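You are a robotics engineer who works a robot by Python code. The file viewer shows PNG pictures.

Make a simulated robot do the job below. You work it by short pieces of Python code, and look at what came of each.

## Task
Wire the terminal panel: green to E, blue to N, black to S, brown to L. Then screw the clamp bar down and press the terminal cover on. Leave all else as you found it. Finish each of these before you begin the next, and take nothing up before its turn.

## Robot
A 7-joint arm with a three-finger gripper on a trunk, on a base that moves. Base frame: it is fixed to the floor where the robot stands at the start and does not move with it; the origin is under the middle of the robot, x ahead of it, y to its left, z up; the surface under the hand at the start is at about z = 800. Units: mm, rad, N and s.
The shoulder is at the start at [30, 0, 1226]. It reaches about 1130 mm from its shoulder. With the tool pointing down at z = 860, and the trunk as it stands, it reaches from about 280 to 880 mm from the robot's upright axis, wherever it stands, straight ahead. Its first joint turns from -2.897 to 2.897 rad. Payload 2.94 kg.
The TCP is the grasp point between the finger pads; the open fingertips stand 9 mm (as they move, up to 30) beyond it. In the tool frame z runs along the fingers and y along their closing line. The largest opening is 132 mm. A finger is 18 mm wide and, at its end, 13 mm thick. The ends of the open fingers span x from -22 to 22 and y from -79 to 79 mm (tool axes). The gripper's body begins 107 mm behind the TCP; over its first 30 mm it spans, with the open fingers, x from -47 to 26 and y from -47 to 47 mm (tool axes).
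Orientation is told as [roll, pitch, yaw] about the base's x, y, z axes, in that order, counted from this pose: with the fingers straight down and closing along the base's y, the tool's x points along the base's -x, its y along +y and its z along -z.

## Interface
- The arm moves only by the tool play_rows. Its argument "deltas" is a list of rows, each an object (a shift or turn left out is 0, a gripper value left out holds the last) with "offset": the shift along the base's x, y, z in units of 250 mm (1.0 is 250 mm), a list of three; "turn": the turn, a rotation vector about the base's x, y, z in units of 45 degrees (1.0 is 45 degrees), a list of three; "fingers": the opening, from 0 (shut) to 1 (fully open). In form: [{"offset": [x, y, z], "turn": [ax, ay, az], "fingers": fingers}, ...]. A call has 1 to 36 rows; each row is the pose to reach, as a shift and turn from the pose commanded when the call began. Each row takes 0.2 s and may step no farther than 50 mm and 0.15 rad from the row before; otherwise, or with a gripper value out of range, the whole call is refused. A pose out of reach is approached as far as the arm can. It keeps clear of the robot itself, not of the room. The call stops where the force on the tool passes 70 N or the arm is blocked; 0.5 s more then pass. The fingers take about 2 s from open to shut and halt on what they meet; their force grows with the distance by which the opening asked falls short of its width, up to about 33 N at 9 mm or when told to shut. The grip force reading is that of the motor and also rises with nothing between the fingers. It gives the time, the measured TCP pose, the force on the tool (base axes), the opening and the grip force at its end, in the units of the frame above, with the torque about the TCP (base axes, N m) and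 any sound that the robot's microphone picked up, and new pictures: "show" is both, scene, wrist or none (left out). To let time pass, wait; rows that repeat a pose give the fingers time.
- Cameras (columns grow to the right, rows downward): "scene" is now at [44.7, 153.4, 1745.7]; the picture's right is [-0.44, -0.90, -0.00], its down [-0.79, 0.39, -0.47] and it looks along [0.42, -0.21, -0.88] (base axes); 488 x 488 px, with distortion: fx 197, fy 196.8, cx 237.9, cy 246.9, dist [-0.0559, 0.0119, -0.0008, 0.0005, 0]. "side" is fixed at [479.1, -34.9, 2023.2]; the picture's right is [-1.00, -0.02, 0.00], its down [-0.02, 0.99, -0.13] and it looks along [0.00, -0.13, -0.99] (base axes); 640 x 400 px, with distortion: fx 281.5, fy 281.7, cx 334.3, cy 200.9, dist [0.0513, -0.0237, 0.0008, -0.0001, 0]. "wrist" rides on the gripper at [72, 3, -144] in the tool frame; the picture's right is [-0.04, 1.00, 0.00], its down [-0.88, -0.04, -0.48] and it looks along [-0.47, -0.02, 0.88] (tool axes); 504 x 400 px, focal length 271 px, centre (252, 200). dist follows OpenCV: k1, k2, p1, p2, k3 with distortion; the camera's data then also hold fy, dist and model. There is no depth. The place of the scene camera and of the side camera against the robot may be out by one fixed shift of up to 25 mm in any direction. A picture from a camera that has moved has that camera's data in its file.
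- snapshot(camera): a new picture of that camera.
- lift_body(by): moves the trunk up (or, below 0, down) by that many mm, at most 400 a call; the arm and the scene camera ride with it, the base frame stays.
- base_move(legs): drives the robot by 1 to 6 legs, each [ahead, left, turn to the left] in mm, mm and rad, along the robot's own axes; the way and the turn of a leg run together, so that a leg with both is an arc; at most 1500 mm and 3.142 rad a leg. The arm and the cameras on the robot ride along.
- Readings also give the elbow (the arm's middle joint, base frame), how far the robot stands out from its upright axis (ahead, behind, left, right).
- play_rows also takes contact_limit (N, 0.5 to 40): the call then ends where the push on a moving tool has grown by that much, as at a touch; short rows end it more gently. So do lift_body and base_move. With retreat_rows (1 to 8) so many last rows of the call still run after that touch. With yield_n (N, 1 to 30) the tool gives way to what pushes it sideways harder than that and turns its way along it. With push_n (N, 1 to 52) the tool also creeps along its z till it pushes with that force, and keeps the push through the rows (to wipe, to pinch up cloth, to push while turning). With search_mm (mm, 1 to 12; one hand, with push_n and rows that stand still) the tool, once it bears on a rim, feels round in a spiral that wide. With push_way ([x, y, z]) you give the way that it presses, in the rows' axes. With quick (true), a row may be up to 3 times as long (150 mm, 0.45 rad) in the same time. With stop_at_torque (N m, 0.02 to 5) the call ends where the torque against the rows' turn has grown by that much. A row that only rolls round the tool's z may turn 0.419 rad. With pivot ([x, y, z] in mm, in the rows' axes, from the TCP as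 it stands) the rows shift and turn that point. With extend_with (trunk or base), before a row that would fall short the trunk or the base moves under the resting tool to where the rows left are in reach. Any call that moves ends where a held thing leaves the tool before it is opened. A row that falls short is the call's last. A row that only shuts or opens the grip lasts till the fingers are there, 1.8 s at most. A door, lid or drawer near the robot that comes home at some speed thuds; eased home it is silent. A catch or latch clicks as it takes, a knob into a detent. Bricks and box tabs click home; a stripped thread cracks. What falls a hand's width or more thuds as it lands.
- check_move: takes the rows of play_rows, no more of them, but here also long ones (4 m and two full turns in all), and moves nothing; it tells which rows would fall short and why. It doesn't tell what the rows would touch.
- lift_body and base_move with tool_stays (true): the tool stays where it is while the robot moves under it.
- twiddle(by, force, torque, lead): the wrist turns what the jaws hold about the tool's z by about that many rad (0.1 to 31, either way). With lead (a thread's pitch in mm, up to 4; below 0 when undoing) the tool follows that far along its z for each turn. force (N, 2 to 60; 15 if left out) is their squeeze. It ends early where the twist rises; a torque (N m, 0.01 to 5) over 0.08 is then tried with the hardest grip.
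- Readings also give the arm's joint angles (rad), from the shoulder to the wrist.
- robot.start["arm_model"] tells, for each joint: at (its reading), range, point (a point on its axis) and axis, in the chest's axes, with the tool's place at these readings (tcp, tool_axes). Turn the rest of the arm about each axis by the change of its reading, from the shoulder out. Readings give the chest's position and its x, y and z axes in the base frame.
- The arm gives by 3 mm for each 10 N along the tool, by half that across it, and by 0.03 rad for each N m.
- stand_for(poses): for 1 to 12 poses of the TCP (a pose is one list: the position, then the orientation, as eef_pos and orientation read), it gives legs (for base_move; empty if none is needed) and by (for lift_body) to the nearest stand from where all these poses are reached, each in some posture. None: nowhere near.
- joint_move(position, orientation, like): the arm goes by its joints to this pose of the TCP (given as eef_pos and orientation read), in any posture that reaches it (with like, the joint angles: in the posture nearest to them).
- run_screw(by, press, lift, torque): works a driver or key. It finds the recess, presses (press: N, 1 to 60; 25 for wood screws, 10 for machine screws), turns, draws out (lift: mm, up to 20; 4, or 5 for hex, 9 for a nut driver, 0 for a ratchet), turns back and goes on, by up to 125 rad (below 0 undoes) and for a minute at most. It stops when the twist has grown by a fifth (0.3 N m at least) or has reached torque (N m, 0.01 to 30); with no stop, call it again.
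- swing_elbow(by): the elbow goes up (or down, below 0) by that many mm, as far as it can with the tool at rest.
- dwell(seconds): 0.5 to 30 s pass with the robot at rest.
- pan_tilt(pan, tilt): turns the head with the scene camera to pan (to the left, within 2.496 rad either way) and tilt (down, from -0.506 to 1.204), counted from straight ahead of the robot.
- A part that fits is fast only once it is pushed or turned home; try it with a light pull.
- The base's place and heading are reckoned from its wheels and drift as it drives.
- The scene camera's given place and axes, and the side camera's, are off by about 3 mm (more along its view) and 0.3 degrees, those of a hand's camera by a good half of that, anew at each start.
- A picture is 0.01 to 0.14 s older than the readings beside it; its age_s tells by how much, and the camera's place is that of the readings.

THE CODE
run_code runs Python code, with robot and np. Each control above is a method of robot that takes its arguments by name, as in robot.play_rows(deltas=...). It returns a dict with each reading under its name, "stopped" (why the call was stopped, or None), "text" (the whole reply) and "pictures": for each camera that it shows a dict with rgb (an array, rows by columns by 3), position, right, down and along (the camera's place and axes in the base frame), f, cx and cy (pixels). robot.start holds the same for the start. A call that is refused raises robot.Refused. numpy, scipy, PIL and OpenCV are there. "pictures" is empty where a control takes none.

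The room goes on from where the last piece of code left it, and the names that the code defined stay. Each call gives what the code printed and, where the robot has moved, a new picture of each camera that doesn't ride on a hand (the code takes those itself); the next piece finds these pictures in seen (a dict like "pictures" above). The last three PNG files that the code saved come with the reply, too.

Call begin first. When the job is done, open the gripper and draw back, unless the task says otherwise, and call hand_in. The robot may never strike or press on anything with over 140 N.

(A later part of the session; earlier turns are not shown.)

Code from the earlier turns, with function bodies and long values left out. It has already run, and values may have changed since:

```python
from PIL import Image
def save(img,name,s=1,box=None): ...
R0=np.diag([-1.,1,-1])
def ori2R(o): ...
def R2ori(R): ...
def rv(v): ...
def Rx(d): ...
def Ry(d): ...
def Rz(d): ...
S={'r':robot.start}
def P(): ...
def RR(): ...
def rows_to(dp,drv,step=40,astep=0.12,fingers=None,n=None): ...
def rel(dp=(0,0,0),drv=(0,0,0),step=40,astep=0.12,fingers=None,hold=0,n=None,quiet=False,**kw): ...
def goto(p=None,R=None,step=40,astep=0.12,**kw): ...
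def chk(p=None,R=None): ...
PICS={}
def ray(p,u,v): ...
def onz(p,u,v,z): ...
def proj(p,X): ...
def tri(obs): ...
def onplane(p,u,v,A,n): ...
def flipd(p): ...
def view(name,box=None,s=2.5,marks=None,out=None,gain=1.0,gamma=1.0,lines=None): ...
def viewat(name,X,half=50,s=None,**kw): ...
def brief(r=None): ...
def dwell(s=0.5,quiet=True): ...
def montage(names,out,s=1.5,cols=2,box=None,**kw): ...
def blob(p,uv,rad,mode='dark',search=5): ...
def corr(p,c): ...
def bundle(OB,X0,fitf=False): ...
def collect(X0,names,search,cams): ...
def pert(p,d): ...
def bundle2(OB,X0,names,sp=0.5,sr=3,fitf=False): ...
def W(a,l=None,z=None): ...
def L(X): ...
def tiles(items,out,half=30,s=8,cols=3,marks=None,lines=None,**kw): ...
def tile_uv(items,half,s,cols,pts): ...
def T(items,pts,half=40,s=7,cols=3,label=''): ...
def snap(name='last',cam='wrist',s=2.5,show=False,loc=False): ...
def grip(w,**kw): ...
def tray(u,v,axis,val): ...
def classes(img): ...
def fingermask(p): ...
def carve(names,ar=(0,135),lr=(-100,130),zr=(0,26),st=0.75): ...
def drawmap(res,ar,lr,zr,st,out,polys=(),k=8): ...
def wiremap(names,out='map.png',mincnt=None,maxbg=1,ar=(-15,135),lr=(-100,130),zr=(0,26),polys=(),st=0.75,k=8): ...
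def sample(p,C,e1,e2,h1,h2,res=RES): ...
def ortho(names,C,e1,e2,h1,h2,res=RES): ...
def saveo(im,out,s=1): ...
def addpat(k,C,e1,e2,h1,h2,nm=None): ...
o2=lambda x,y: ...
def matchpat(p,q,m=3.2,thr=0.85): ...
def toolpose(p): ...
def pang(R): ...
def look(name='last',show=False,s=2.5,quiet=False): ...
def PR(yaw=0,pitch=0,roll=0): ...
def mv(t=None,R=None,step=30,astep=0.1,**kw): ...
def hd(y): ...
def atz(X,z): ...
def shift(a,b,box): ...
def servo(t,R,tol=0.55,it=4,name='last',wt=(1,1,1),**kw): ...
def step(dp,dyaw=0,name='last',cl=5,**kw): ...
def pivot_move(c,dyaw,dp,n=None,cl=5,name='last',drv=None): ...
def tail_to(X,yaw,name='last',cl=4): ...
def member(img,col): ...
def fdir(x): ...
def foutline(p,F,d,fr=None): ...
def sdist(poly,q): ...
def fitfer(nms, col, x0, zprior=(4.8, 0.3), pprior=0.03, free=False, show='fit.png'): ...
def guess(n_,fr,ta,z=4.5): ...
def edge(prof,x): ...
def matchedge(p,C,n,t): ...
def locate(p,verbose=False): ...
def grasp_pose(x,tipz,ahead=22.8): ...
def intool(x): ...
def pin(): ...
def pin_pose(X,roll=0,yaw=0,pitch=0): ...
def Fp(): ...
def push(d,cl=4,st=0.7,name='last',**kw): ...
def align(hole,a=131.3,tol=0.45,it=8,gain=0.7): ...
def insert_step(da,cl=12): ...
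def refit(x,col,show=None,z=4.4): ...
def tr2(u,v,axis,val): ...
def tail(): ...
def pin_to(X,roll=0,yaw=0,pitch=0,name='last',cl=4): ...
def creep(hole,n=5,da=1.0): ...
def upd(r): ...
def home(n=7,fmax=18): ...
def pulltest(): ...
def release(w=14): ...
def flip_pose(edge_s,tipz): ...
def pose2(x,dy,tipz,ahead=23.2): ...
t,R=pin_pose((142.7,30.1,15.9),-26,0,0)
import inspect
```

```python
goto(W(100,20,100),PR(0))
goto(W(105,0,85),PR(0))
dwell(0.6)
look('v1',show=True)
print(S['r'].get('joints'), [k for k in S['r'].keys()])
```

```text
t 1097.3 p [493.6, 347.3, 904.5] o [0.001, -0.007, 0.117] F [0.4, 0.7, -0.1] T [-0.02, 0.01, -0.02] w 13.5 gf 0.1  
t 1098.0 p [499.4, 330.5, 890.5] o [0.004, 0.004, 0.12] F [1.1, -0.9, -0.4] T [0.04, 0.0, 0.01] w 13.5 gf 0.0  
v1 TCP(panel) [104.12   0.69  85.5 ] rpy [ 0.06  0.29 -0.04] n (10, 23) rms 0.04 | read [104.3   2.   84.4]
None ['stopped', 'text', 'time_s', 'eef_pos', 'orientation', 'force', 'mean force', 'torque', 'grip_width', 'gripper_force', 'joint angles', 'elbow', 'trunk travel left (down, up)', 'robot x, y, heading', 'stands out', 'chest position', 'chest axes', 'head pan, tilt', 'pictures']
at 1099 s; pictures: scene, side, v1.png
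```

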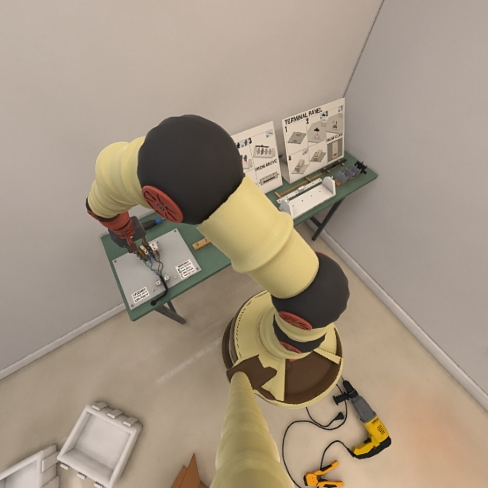

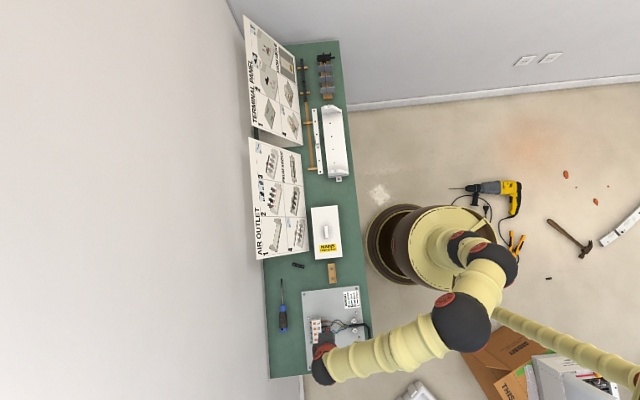

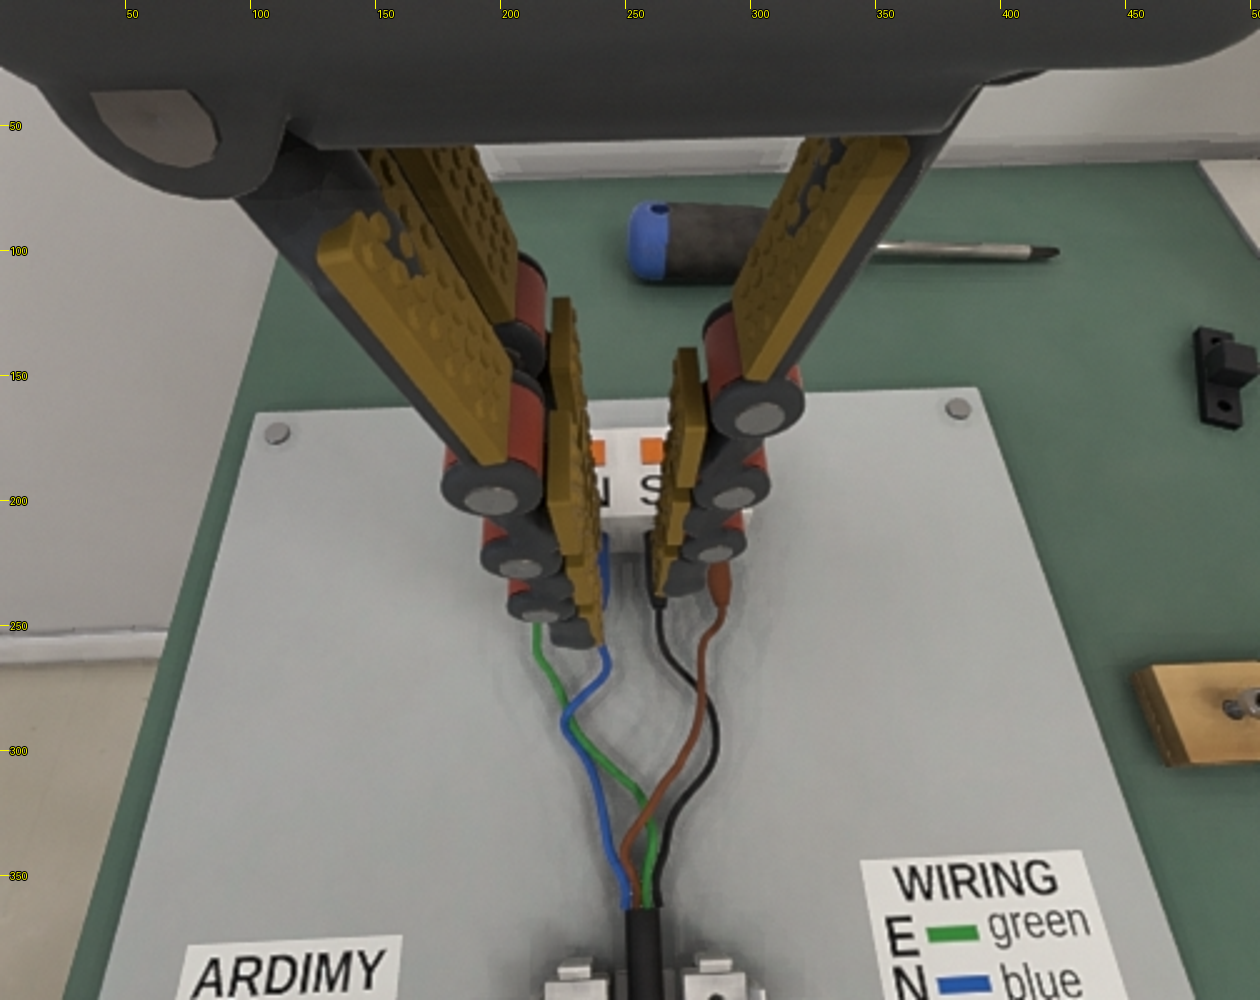

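```python
grip(110)
goto(W(105,0,55),PR(0))
dwell(0.6)
look('v2')
view('v2',box=(170,150,340,300),s=6)
goto(W(20,0,55),PR(0))
dwell(0.6)
look('v3')
view('v3',s=2.5)
print(S['r']['joint angles'])
```

```text
t 1100.3 p [499.1, 330.8, 890.4] o [-0.002, 0.011, 0.12] F [-0.4, 0.0, 0.6] T [-0.02, 0.05, -0.01] w 109.6 gf 0.0  [('mean force', [-0.1, -0.25, -0.12])]
t 1101.1 p [501.6, 327.5, 862.4] o [0.003, -0.006, 0.118] F [0.1, -0.8, 0.0] T [0.0, -0.01, 0.01] w 109.6 gf 0.1  
v2 TCP(panel) [106.94  -1.54  56.18] rpy [-0.07 -0.35 -0.02] n (14, 17) rms 0.12 | read [106.6  -1.3  56.1]
t 1102.8 p [412.1, 315.8, 859.4] o [0.001, -0.006, 0.118] F [0.5, 0.1, -0.1] T [0.02, 0.0, 0.01] w 109.6 gf 0.1  
v3 TCP(panel) [15.74 -1.69 54.13] rpy [-0.15 -0.25 -0.08] n (40, 16) rms 0.08 | read [15.9 -1.9 53.3]
[-0.695, 0.093, 0.564, 1.777, -0.005, 0.702, 0.581]
at 1103 s; pictures: scene, side, v2.png, v3.png
```

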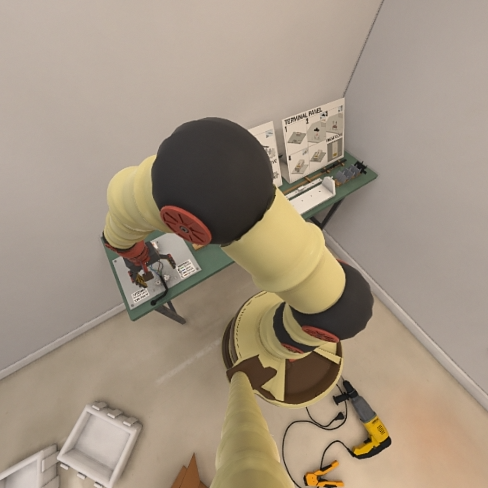

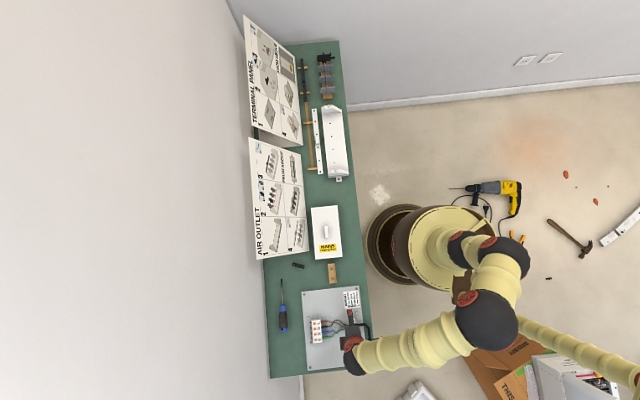

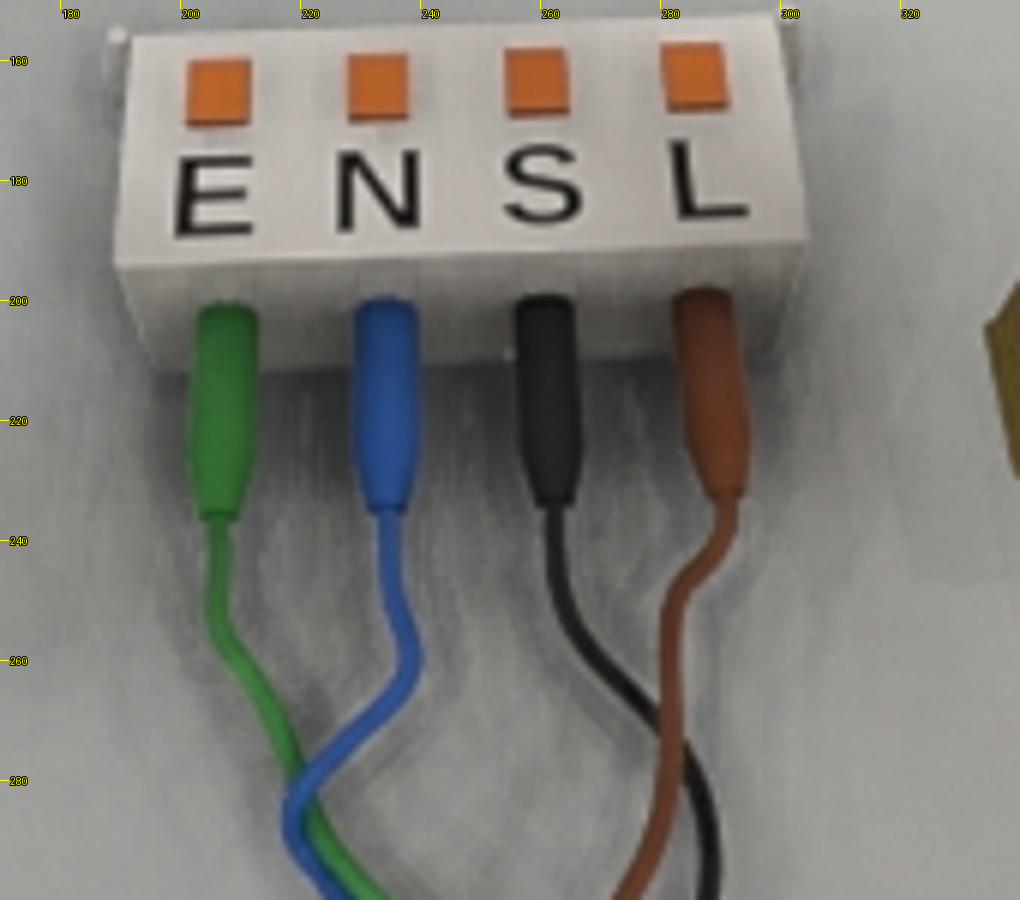

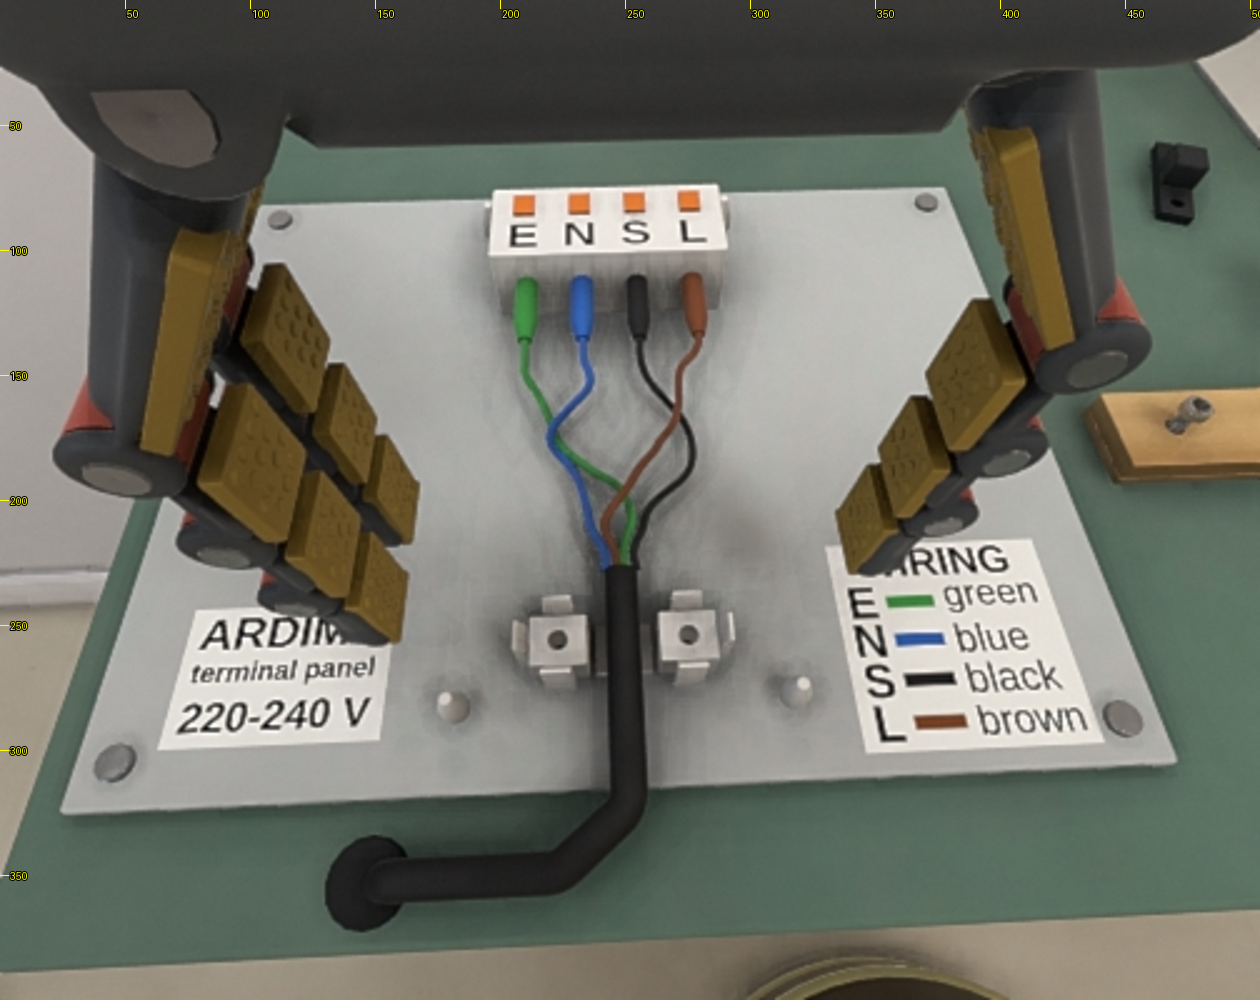

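```python
goto(W(40,0,110),PR(0))
grip(132)
goto([520,160,905],PR(-6.77));dwell(0.6);look('b1',show=True)
goto([590,150,890],PR(-6.77));dwell(0.6);look('b2',show=True)
print(S['r']['joint angles'])
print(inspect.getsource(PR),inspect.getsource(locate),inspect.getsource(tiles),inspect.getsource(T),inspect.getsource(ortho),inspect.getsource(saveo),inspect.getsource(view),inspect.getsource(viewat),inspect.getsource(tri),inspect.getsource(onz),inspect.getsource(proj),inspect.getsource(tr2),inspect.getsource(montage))
```

```text
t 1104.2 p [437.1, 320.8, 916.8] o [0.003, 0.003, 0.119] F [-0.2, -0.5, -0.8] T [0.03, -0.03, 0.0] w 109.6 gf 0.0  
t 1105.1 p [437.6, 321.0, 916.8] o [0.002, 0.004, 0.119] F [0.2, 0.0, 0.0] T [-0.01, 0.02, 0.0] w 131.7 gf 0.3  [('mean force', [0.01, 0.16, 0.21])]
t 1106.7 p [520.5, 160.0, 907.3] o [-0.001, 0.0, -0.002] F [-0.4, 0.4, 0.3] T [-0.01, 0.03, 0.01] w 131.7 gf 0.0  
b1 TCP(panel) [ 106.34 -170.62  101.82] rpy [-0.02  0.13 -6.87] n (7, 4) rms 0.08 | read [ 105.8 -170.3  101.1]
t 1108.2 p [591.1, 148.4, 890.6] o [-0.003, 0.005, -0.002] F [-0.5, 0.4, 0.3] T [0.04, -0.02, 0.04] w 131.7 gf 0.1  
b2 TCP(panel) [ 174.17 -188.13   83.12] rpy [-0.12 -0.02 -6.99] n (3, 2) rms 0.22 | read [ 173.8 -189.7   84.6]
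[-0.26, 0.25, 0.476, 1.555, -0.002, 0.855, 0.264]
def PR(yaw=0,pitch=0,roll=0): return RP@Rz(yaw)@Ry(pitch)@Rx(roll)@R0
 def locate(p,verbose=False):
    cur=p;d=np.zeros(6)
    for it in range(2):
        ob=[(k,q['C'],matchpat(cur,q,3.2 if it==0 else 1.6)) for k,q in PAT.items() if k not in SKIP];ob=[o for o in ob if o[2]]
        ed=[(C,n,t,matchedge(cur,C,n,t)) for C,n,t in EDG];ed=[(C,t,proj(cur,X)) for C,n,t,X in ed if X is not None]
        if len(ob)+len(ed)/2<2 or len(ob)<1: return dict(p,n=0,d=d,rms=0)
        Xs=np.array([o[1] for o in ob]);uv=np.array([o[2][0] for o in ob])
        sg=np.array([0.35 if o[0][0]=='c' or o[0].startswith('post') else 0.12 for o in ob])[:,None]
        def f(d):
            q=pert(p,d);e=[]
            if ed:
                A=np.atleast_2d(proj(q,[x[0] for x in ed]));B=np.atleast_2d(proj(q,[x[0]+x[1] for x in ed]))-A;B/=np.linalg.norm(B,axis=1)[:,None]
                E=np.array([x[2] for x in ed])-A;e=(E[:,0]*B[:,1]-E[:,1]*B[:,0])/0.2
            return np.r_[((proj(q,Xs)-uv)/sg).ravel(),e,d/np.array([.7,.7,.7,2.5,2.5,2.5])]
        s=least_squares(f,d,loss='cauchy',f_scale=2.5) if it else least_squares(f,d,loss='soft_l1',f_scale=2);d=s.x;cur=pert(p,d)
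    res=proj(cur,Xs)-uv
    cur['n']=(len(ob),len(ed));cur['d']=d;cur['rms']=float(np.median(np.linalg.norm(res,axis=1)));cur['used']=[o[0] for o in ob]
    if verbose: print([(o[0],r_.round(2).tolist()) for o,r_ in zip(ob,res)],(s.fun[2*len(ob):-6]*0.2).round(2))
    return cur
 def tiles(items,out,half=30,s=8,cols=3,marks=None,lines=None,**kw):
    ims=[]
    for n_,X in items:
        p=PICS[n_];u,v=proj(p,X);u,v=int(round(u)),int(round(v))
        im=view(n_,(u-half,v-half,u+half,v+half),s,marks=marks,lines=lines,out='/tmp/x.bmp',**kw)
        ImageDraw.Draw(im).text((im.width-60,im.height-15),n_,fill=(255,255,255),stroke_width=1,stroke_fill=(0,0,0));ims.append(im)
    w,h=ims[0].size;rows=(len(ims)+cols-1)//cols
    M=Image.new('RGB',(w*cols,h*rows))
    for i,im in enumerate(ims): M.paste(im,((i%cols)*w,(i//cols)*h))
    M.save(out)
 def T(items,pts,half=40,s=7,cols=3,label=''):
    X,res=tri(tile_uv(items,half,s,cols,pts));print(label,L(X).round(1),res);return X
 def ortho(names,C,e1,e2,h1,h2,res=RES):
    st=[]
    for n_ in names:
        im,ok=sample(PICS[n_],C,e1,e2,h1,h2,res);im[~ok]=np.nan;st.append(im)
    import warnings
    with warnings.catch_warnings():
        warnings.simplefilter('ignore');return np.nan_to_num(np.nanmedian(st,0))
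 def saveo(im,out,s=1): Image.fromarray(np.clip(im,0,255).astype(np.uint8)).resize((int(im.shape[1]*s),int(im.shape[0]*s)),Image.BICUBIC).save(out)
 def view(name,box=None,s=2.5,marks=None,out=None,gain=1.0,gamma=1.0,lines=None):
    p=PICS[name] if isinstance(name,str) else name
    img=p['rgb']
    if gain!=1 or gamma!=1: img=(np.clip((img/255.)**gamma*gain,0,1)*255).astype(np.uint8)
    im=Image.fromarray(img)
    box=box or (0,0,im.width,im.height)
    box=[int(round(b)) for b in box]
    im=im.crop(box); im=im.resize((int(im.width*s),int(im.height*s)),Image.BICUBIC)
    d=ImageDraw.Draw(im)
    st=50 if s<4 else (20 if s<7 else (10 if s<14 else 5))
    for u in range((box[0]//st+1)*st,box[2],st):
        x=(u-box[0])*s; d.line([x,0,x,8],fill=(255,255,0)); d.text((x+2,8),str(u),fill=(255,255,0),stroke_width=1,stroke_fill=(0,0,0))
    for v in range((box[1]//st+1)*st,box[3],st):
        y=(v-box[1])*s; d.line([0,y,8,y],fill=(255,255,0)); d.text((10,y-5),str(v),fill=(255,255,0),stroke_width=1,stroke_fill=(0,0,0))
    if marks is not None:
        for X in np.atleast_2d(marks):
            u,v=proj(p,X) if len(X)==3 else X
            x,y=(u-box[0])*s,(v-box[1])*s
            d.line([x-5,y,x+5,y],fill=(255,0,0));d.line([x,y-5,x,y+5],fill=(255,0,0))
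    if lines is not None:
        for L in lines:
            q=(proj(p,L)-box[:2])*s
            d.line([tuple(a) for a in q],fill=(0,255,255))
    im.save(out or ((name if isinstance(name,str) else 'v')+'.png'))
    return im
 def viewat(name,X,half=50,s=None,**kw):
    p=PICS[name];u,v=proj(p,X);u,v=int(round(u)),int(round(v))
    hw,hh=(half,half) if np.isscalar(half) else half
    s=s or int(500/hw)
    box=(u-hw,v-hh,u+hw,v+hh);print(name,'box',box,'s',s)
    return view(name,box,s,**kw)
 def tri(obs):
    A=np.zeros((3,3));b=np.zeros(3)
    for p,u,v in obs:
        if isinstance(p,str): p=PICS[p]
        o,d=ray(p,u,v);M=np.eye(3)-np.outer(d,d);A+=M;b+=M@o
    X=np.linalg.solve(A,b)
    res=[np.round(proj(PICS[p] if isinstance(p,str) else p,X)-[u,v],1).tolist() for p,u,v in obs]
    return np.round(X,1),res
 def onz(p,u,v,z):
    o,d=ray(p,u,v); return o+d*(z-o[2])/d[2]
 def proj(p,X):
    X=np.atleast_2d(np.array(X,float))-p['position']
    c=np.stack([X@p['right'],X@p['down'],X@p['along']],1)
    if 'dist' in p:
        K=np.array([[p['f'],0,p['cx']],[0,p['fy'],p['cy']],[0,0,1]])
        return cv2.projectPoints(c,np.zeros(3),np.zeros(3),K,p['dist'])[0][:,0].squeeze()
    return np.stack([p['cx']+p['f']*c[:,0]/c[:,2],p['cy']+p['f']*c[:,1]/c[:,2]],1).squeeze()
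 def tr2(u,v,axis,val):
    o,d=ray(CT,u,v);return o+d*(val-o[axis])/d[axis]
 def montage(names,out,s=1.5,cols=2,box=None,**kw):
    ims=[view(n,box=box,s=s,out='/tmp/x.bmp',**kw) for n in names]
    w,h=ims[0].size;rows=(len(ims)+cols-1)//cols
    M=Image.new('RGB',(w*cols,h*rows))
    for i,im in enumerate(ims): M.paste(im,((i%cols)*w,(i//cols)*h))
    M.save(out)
at 1109 s; pictures: scene, side, b1.png, b2.png
```

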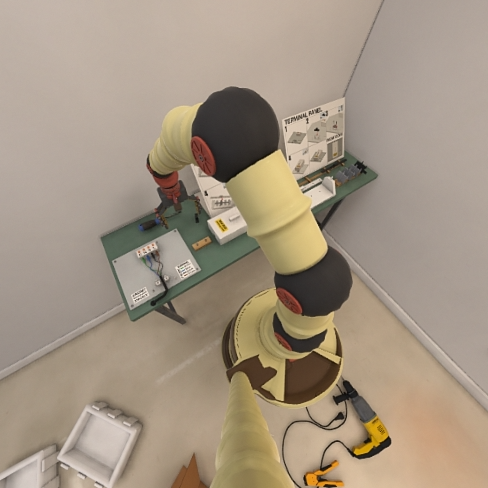

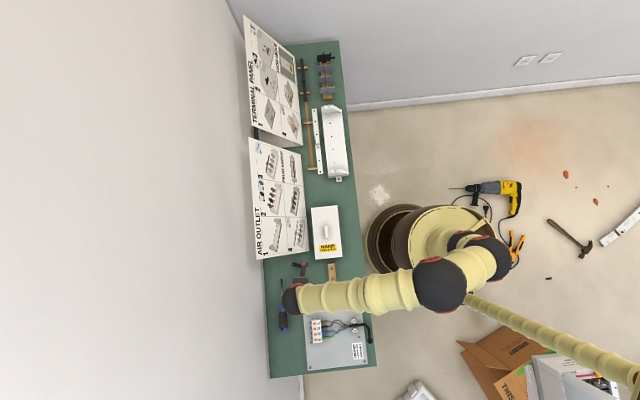

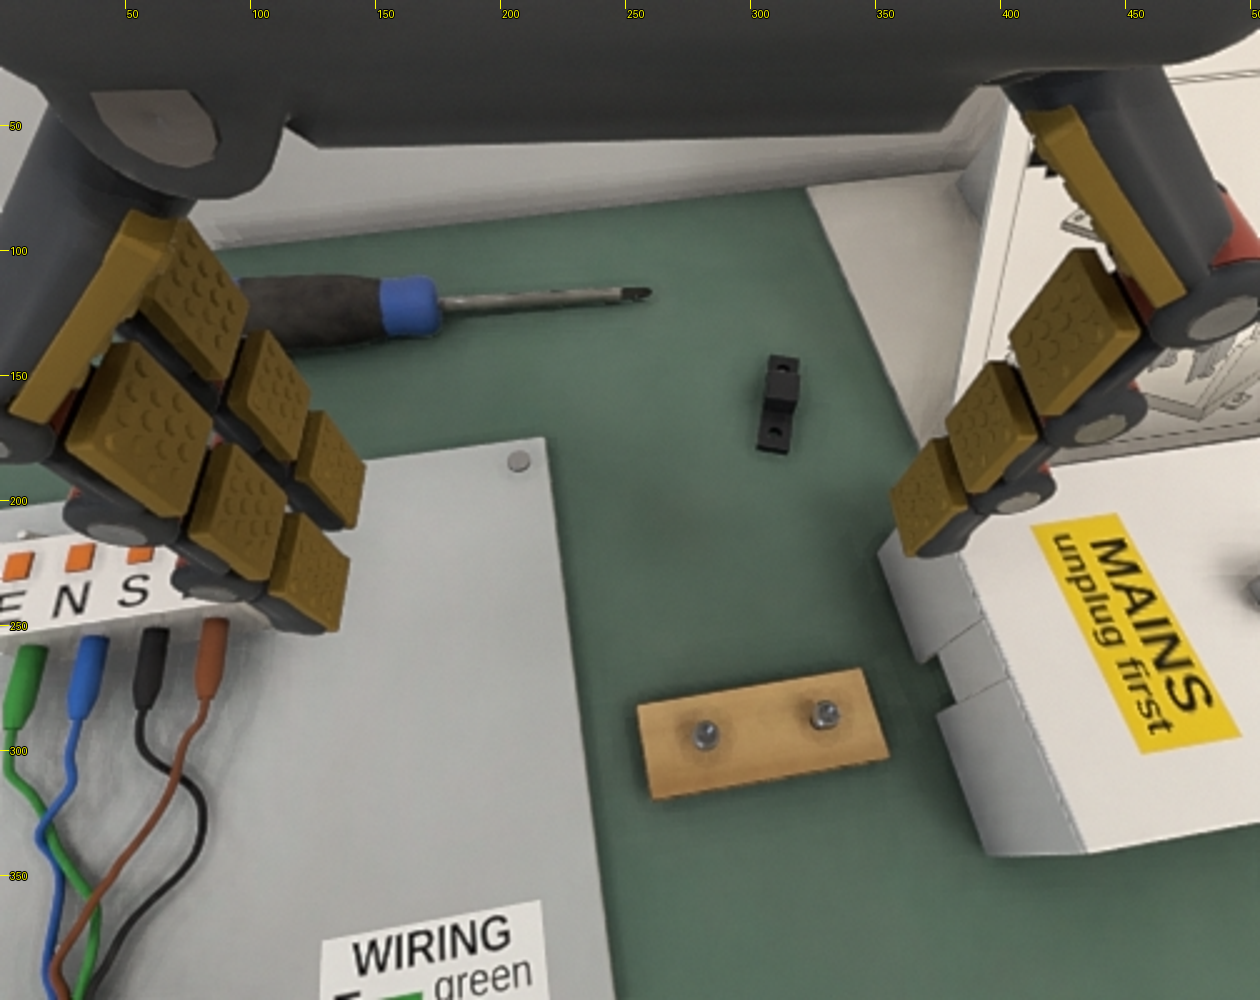

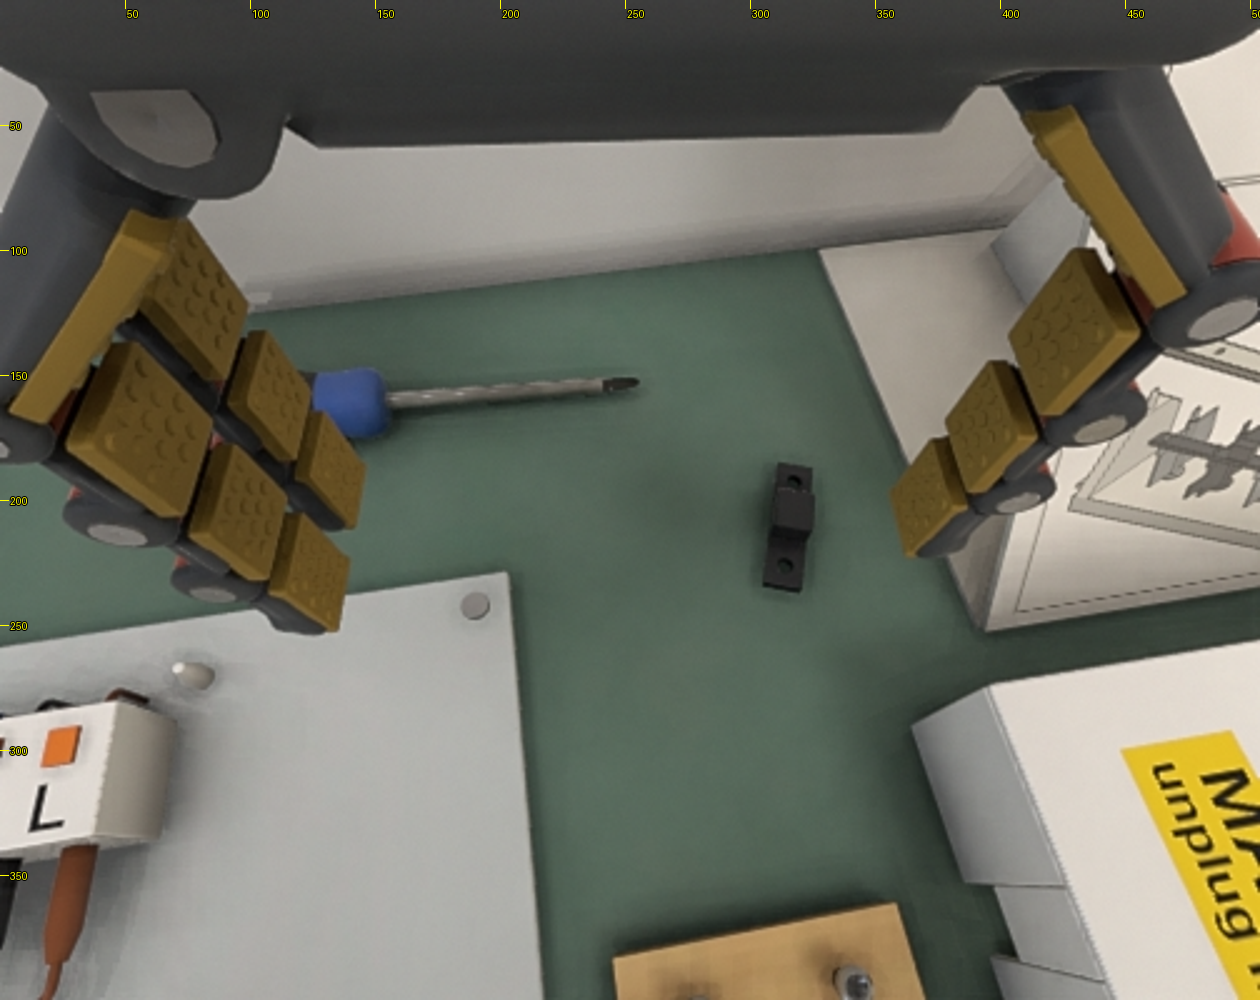

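```python
view('b2',(285,175,345,245),14,gamma=0.55,out='a.png')
view('b1',(282,130,342,200),14,gamma=0.55,out='b.png')
p=PICS['b2']
print('board front-left corner',onz(p,394.5,252,800),'back',onz(p,327.5,100,800))
p=PICS['b1'];print(onz(p,322.5,75,800))
sd=seen['side'];print(sd.keys())
Image.fromarray(sd['rgb']).crop((230,120,390,340)).resize((800,1100),Image.BICUBIC).save('c.png')
```

```text
board front-left corner [586.99766276  24.06199093 800.        ] back [778.34018249  48.99806796 800.        ]
[778.53887015  49.17838089 800.        ]
dict_keys(['position', 'right', 'down', 'along', 'f', 'cx', 'cy', 'fy', 'dist', 'model', 'age_s', 'rgb'])
at 1109 s; pictures: a.png, b.png, c.png
```

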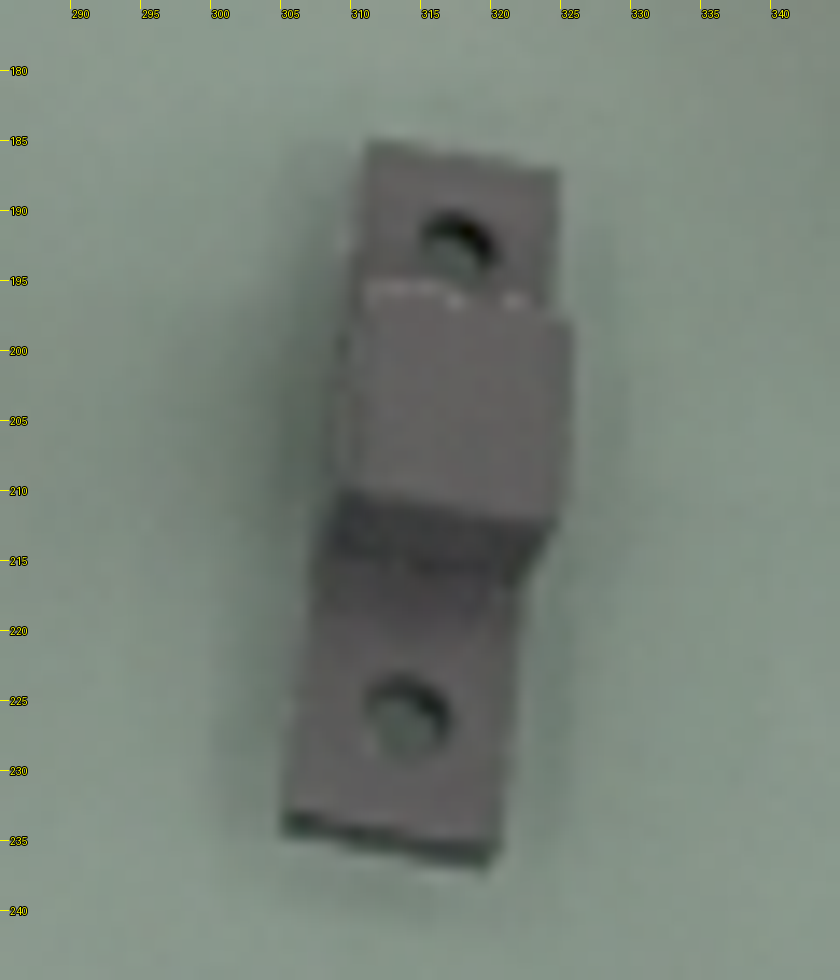

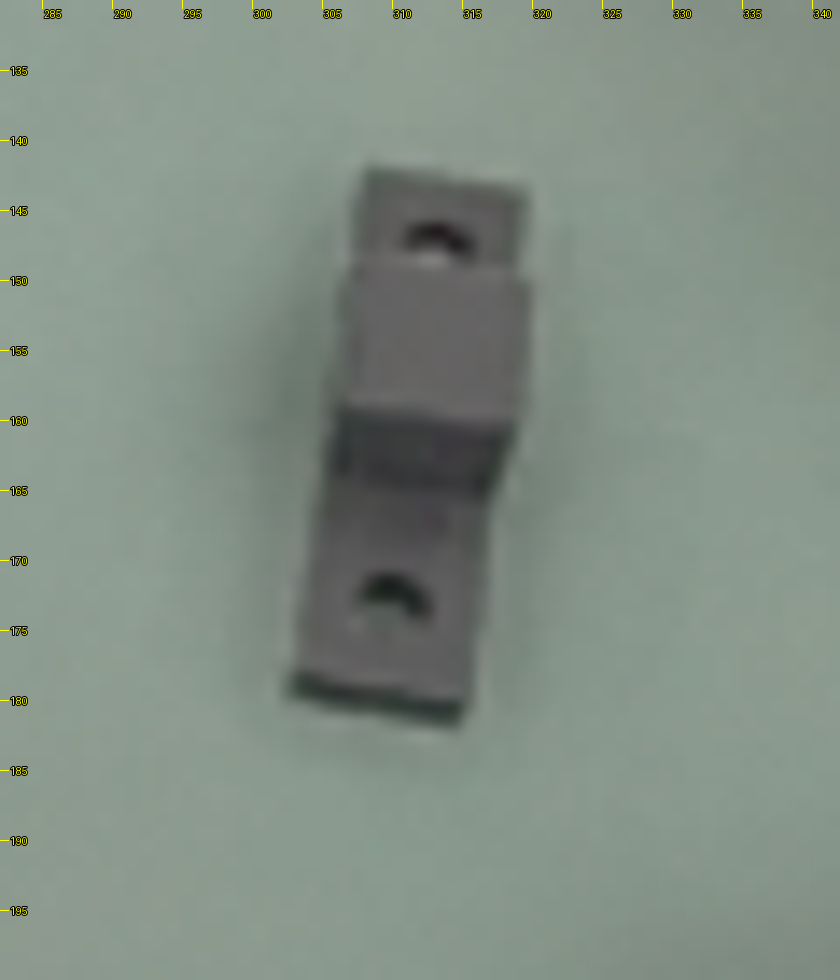

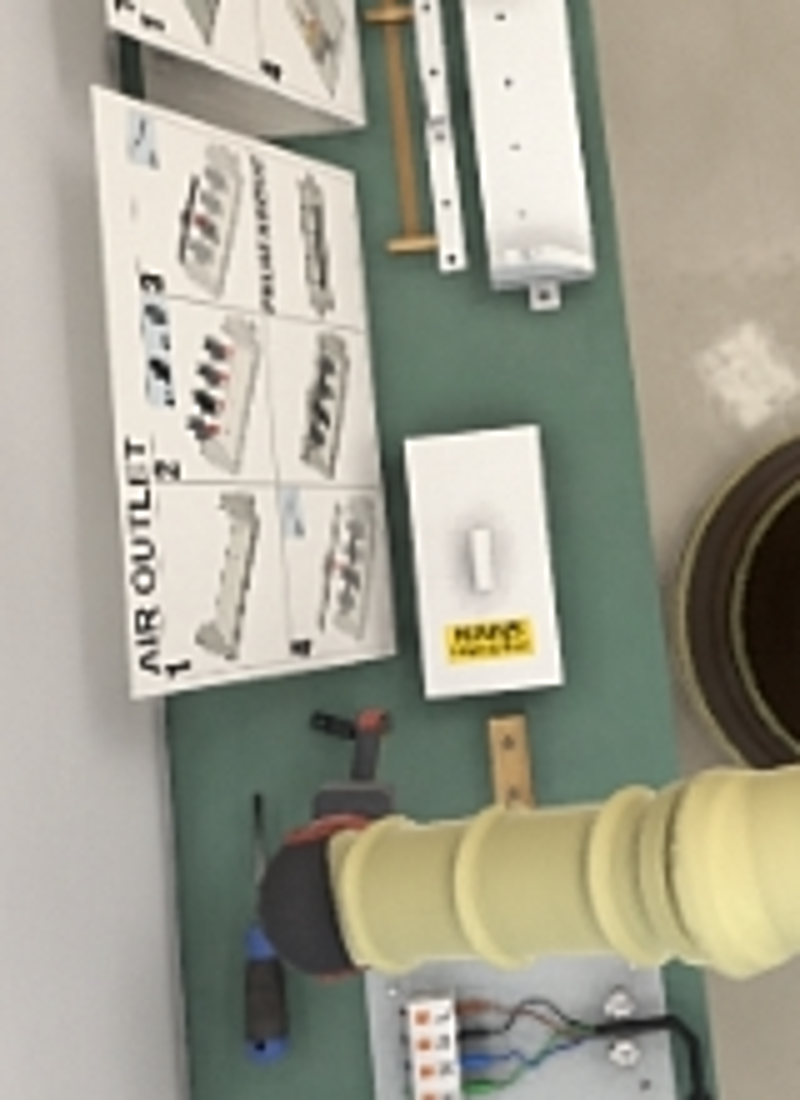

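```python
def uvA(x,y): return ('b2',285+x/14,175+y/14)
def uvB(x,y): return ('b1',282+x/14,130+y/14)
pts={'farL':((366,141),(364,166)),'farR':((561,170),(530,187)),'nearL':((281,808),(289,668)),'nearR':((499,843),(470,704)),
'knobNL':((338,487),(340,404)),'knobNR':((559,522),(522,423)),'knobFR':((573,316),(532,277)),'holeN':((407,718),(394,605)),'holeF':((457,251),(437,251))}
BP={}
for k,(a,b) in pts.items():
    X,res=tri([uvA(*a),uvB(*b)]);BP[k]=X;print(k,X,res)
print(np.linalg.norm(BP['holeN']-BP['holeF']),np.linalg.norm(BP['farL']-BP['nearL']),np.linalg.norm(BP['nearR']-BP['nearL']),np.linalg.norm(BP['knobNR']-BP['knobNL']),np.linalg.norm(BP['knobNR']-BP['knobFR']))
d=BP['holeF']-BP['holeN'];print(np.degrees(np.arctan2(d[1],d[0])))
view('v3',(195,225,305,285),10,out='a.png')
```

```text
farL [655.5  88.2 805.5] [[0.3, -0.0], [-0.2, 0.1]]
farR [652.3  75.1 805.8] [[0.4, -0.0], [-0.3, 0.1]]
nearL [605.9 101.2 806.5] [[0.3, 0.0], [-0.3, 0.1]]
nearR [604.3  86.9 802.9] [[0.3, -0.0], [-0.3, 0.1]]
knobNL [624.   96.5 815.3] [[0.5, -0.0], [-0.4, 0.1]]
knobNR [619.8  83.7 817.8] [[0.5, -0.0], [-0.4, 0.1]]
knobFR [635.9  79.5 814.9] [[0.2, -0.0], [-0.2, 0.1]]
holeN [612.3  92.  805. ] [[0.3, -0.0], [-0.3, 0.1]]
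holeF [646.5  83.4 805.3] [[0.2, -0.0], [-0.1, 0.1]]
35.265989281459305 51.28508555125946 14.832734070291968 13.701459776242833 16.889641796083204
-14.11505466927136
at 1109 s; pictures: a.png
```

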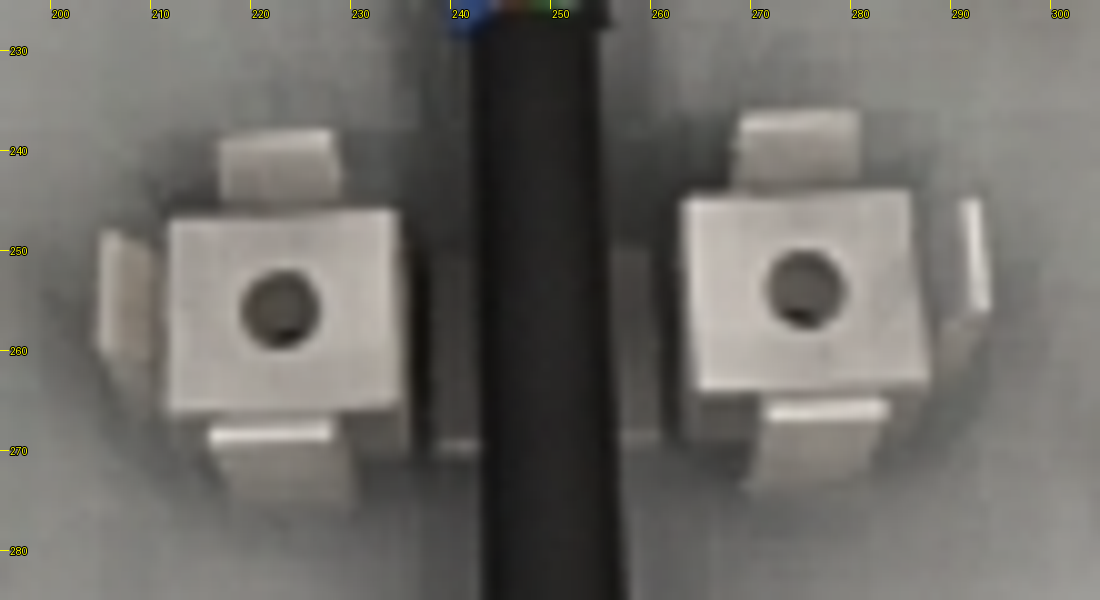

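```python
grip(30)
Rb=Rz(-14.1)@R0
goto([625,110,885],Rb)
goto([629.4,87.7,865],Rb,step=10,contact_limit=5)
dwell(0.6);look('b3',show=True)
view('b3',(215,190,295,290),10,gamma=0.55,out='a.png')
```

```text
t 1110.5 p [590.7, 148.2, 891.1] o [0.0, 0.002, -0.003] F [0.4, 0.4, 0.3] T [-0.01, 0.02, 0.03] w 29.5 gf 0.1  [('mean force', [0.03, -0.01, 0.06])]
t 1111.5 p [623.3, 113.0, 883.7] o [0.006, -0.001, -0.238] F [-0.4, 0.8, 0.3] T [0.05, -0.02, -0.01] w 29.5 gf 0.1  
t 1113.3 p [629.5, 86.4, 862.4] o [-0.008, 0.001, -0.247] F [0.0, -0.3, 0.2] T [0.04, 0.0, 0.02] w 29.5 gf 0.1  
b3 TCP(panel) [ 203.89 -254.92   57.27] rpy [ -0.41   0.03 -21.07] n (1, 3) rms 0.46 | read [ 204.5 -255.4   57.1]
at 1114 s; pictures: scene, side, b3.png, a.png
```

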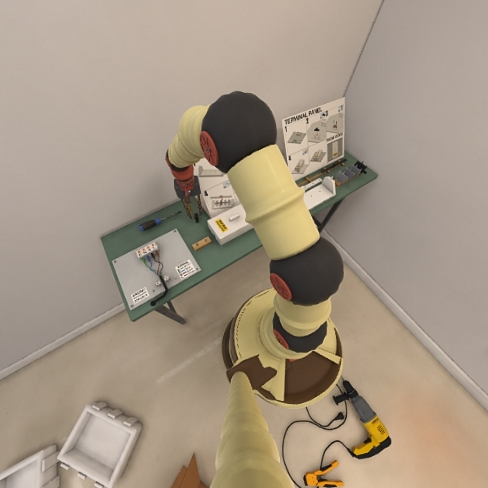

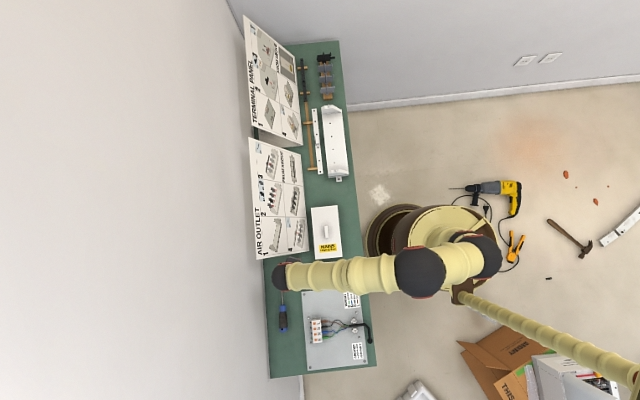

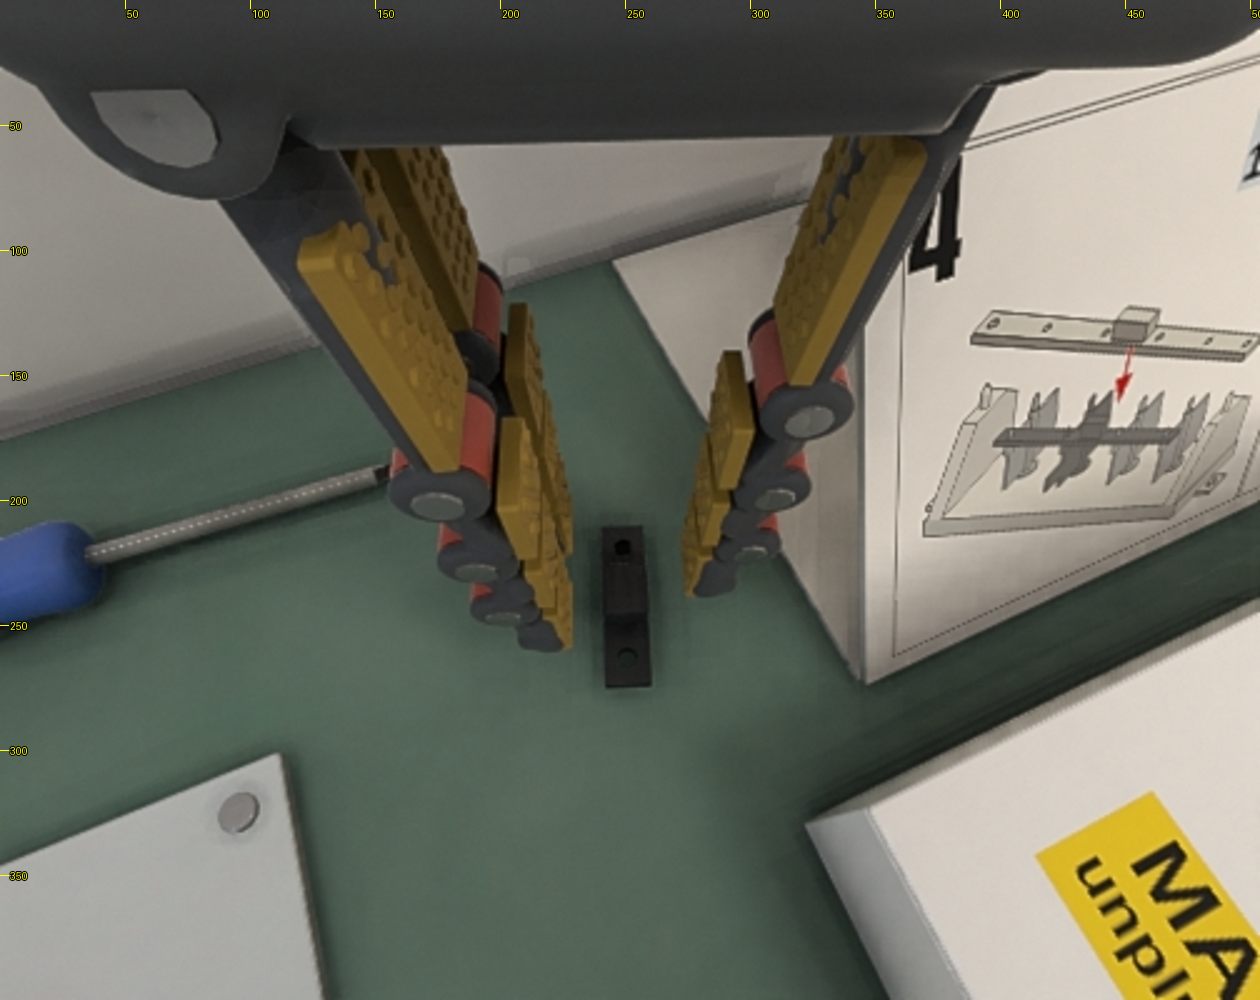

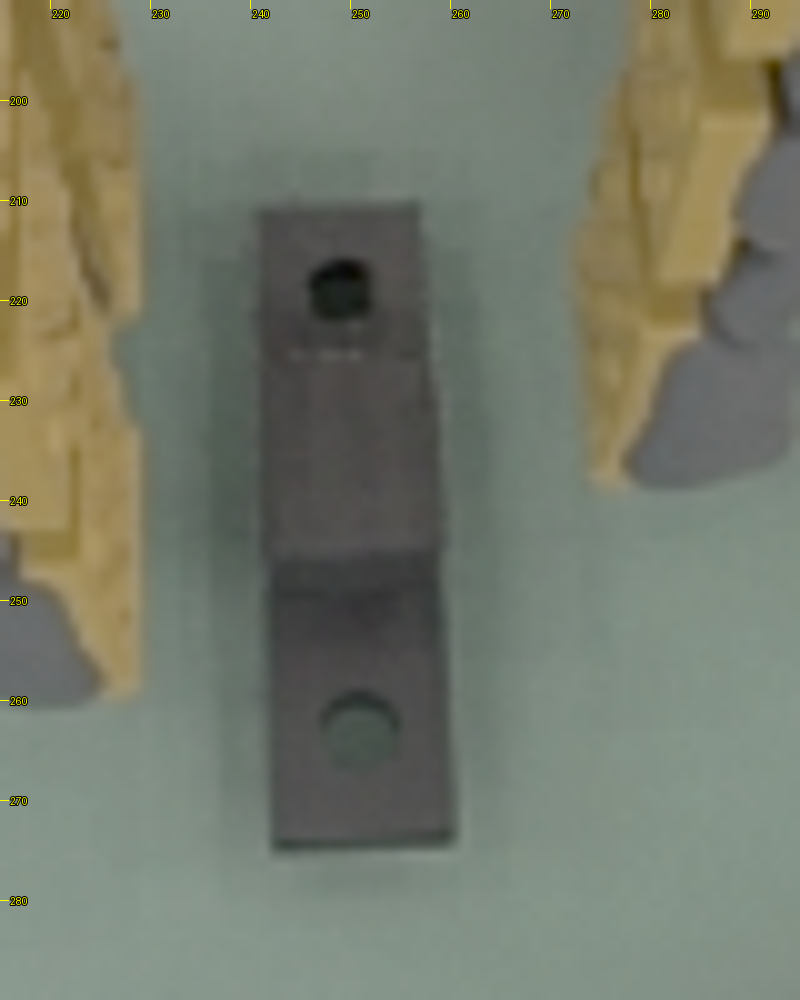

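```python
def uvC(x,y): return ('b3',215+x/10,190+y/10)
ptsC={'farL':(258,208),'farR':(419,203),'nearL':(271,841),'nearR':(456,832),'knobNL':(264,558),'knobNR':(443,550),'knobFR':(436,352),'holeN':(361,731),'holeF':(340,289)}
p=PICS['b3']
for k in pts:
    a,b=pts[k];X,res=tri([uvA(*a),uvB(*b),uvC(*ptsC[k])]);print(k,X,res)
for k in ptsC:
    z=816 if 'knob' in k else 804
    X=onz(p,*uvC(*ptsC[k])[1:],z);BP[k]=X;print(k,X.round(1),'tool',((X-p['T'])@p['TR']).round(1))
print(np.linalg.norm(BP['holeN']-BP['holeF']),np.linalg.norm(BP['farL']-BP['nearL']),np.linalg.norm(BP['nearR']-BP['nearL']),np.linalg.norm(BP['knobNR']-BP['knobNL']),np.linalg.norm(BP['knobNR']-BP['knobFR']))
d=BP['holeF']-BP['holeN'];print(np.degrees(np.arctan2(d[1],d[0])),(BP['holeF']+BP['holeN'])/2,p['T'])
```

```text
farL [657.1  87.4 803.2] [[0.4, -0.2], [-0.1, 0.3], [-0.4, 0.0]]
farR [652.9  74.7 804.9] [[0.5, -0.1], [-0.2, 0.2], [-0.3, -0.0]]
nearL [606.5 100.7 805.2] [[0.6, -0.0], [-0.0, 0.3], [-0.8, -0.1]]
nearR [603.5  87.2 804.4] [[0.5, 0.3], [-0.2, 0.0], [-0.4, -0.3]]
knobNL [624.3  96.  814.5] [[0.8, 0.1], [-0.1, 0.3], [-0.8, -0.3]]
knobNR [620.1  83.4 817.1] [[0.6, -0.0], [-0.2, 0.2], [-0.4, -0.1]]
knobFR [636.5  78.9 813.8] [[0.5, -0.0], [0.0, 0.3], [-0.7, -0.1]]
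holeN [612.4  91.8 804.7] [[0.4, 0.0], [-0.1, 0.1], [-0.4, -0.1]]
holeF [647.8  82.8 803.5] [[0.2, -0.2], [-0.1, 0.2], [-0.1, 0.2]]
farL [656.6  87.2 804. ] tool [-27.6   7.4  59.3]
farR [653.3  74.3 804. ] tool [-27.5  -5.9  59.4]
nearL [606.5 100.1 804. ] tool [24.2  7.6 59.3]
nearR [603.2  86.9 804. ] tool [24.1 -6.  59.4]
knobNL [623.4  95.6 816. ] tool [ 6.7  7.3 47.3]
knobNR [620.3  83.  816. ] tool [ 6.6 -5.7 47.4]
knobFR [635.3  78.8 816. ] tool [-9.  -6.  47.4]
holeN [612.4  91.5 804. ] tool [16.3  0.7 59.4]
holeF [647.7  82.8 804. ] tool [-20.    0.9  59.4]
36.30401830837583 51.769109946758256 13.605240442687368 13.017350676071288 15.599970673936
-13.88233896650532 [630.03654618  87.11092737 804.        ] [628.17776638  87.20907443 863.37113294]
at 1114 s; pictures: none, as the robot has not moved
```

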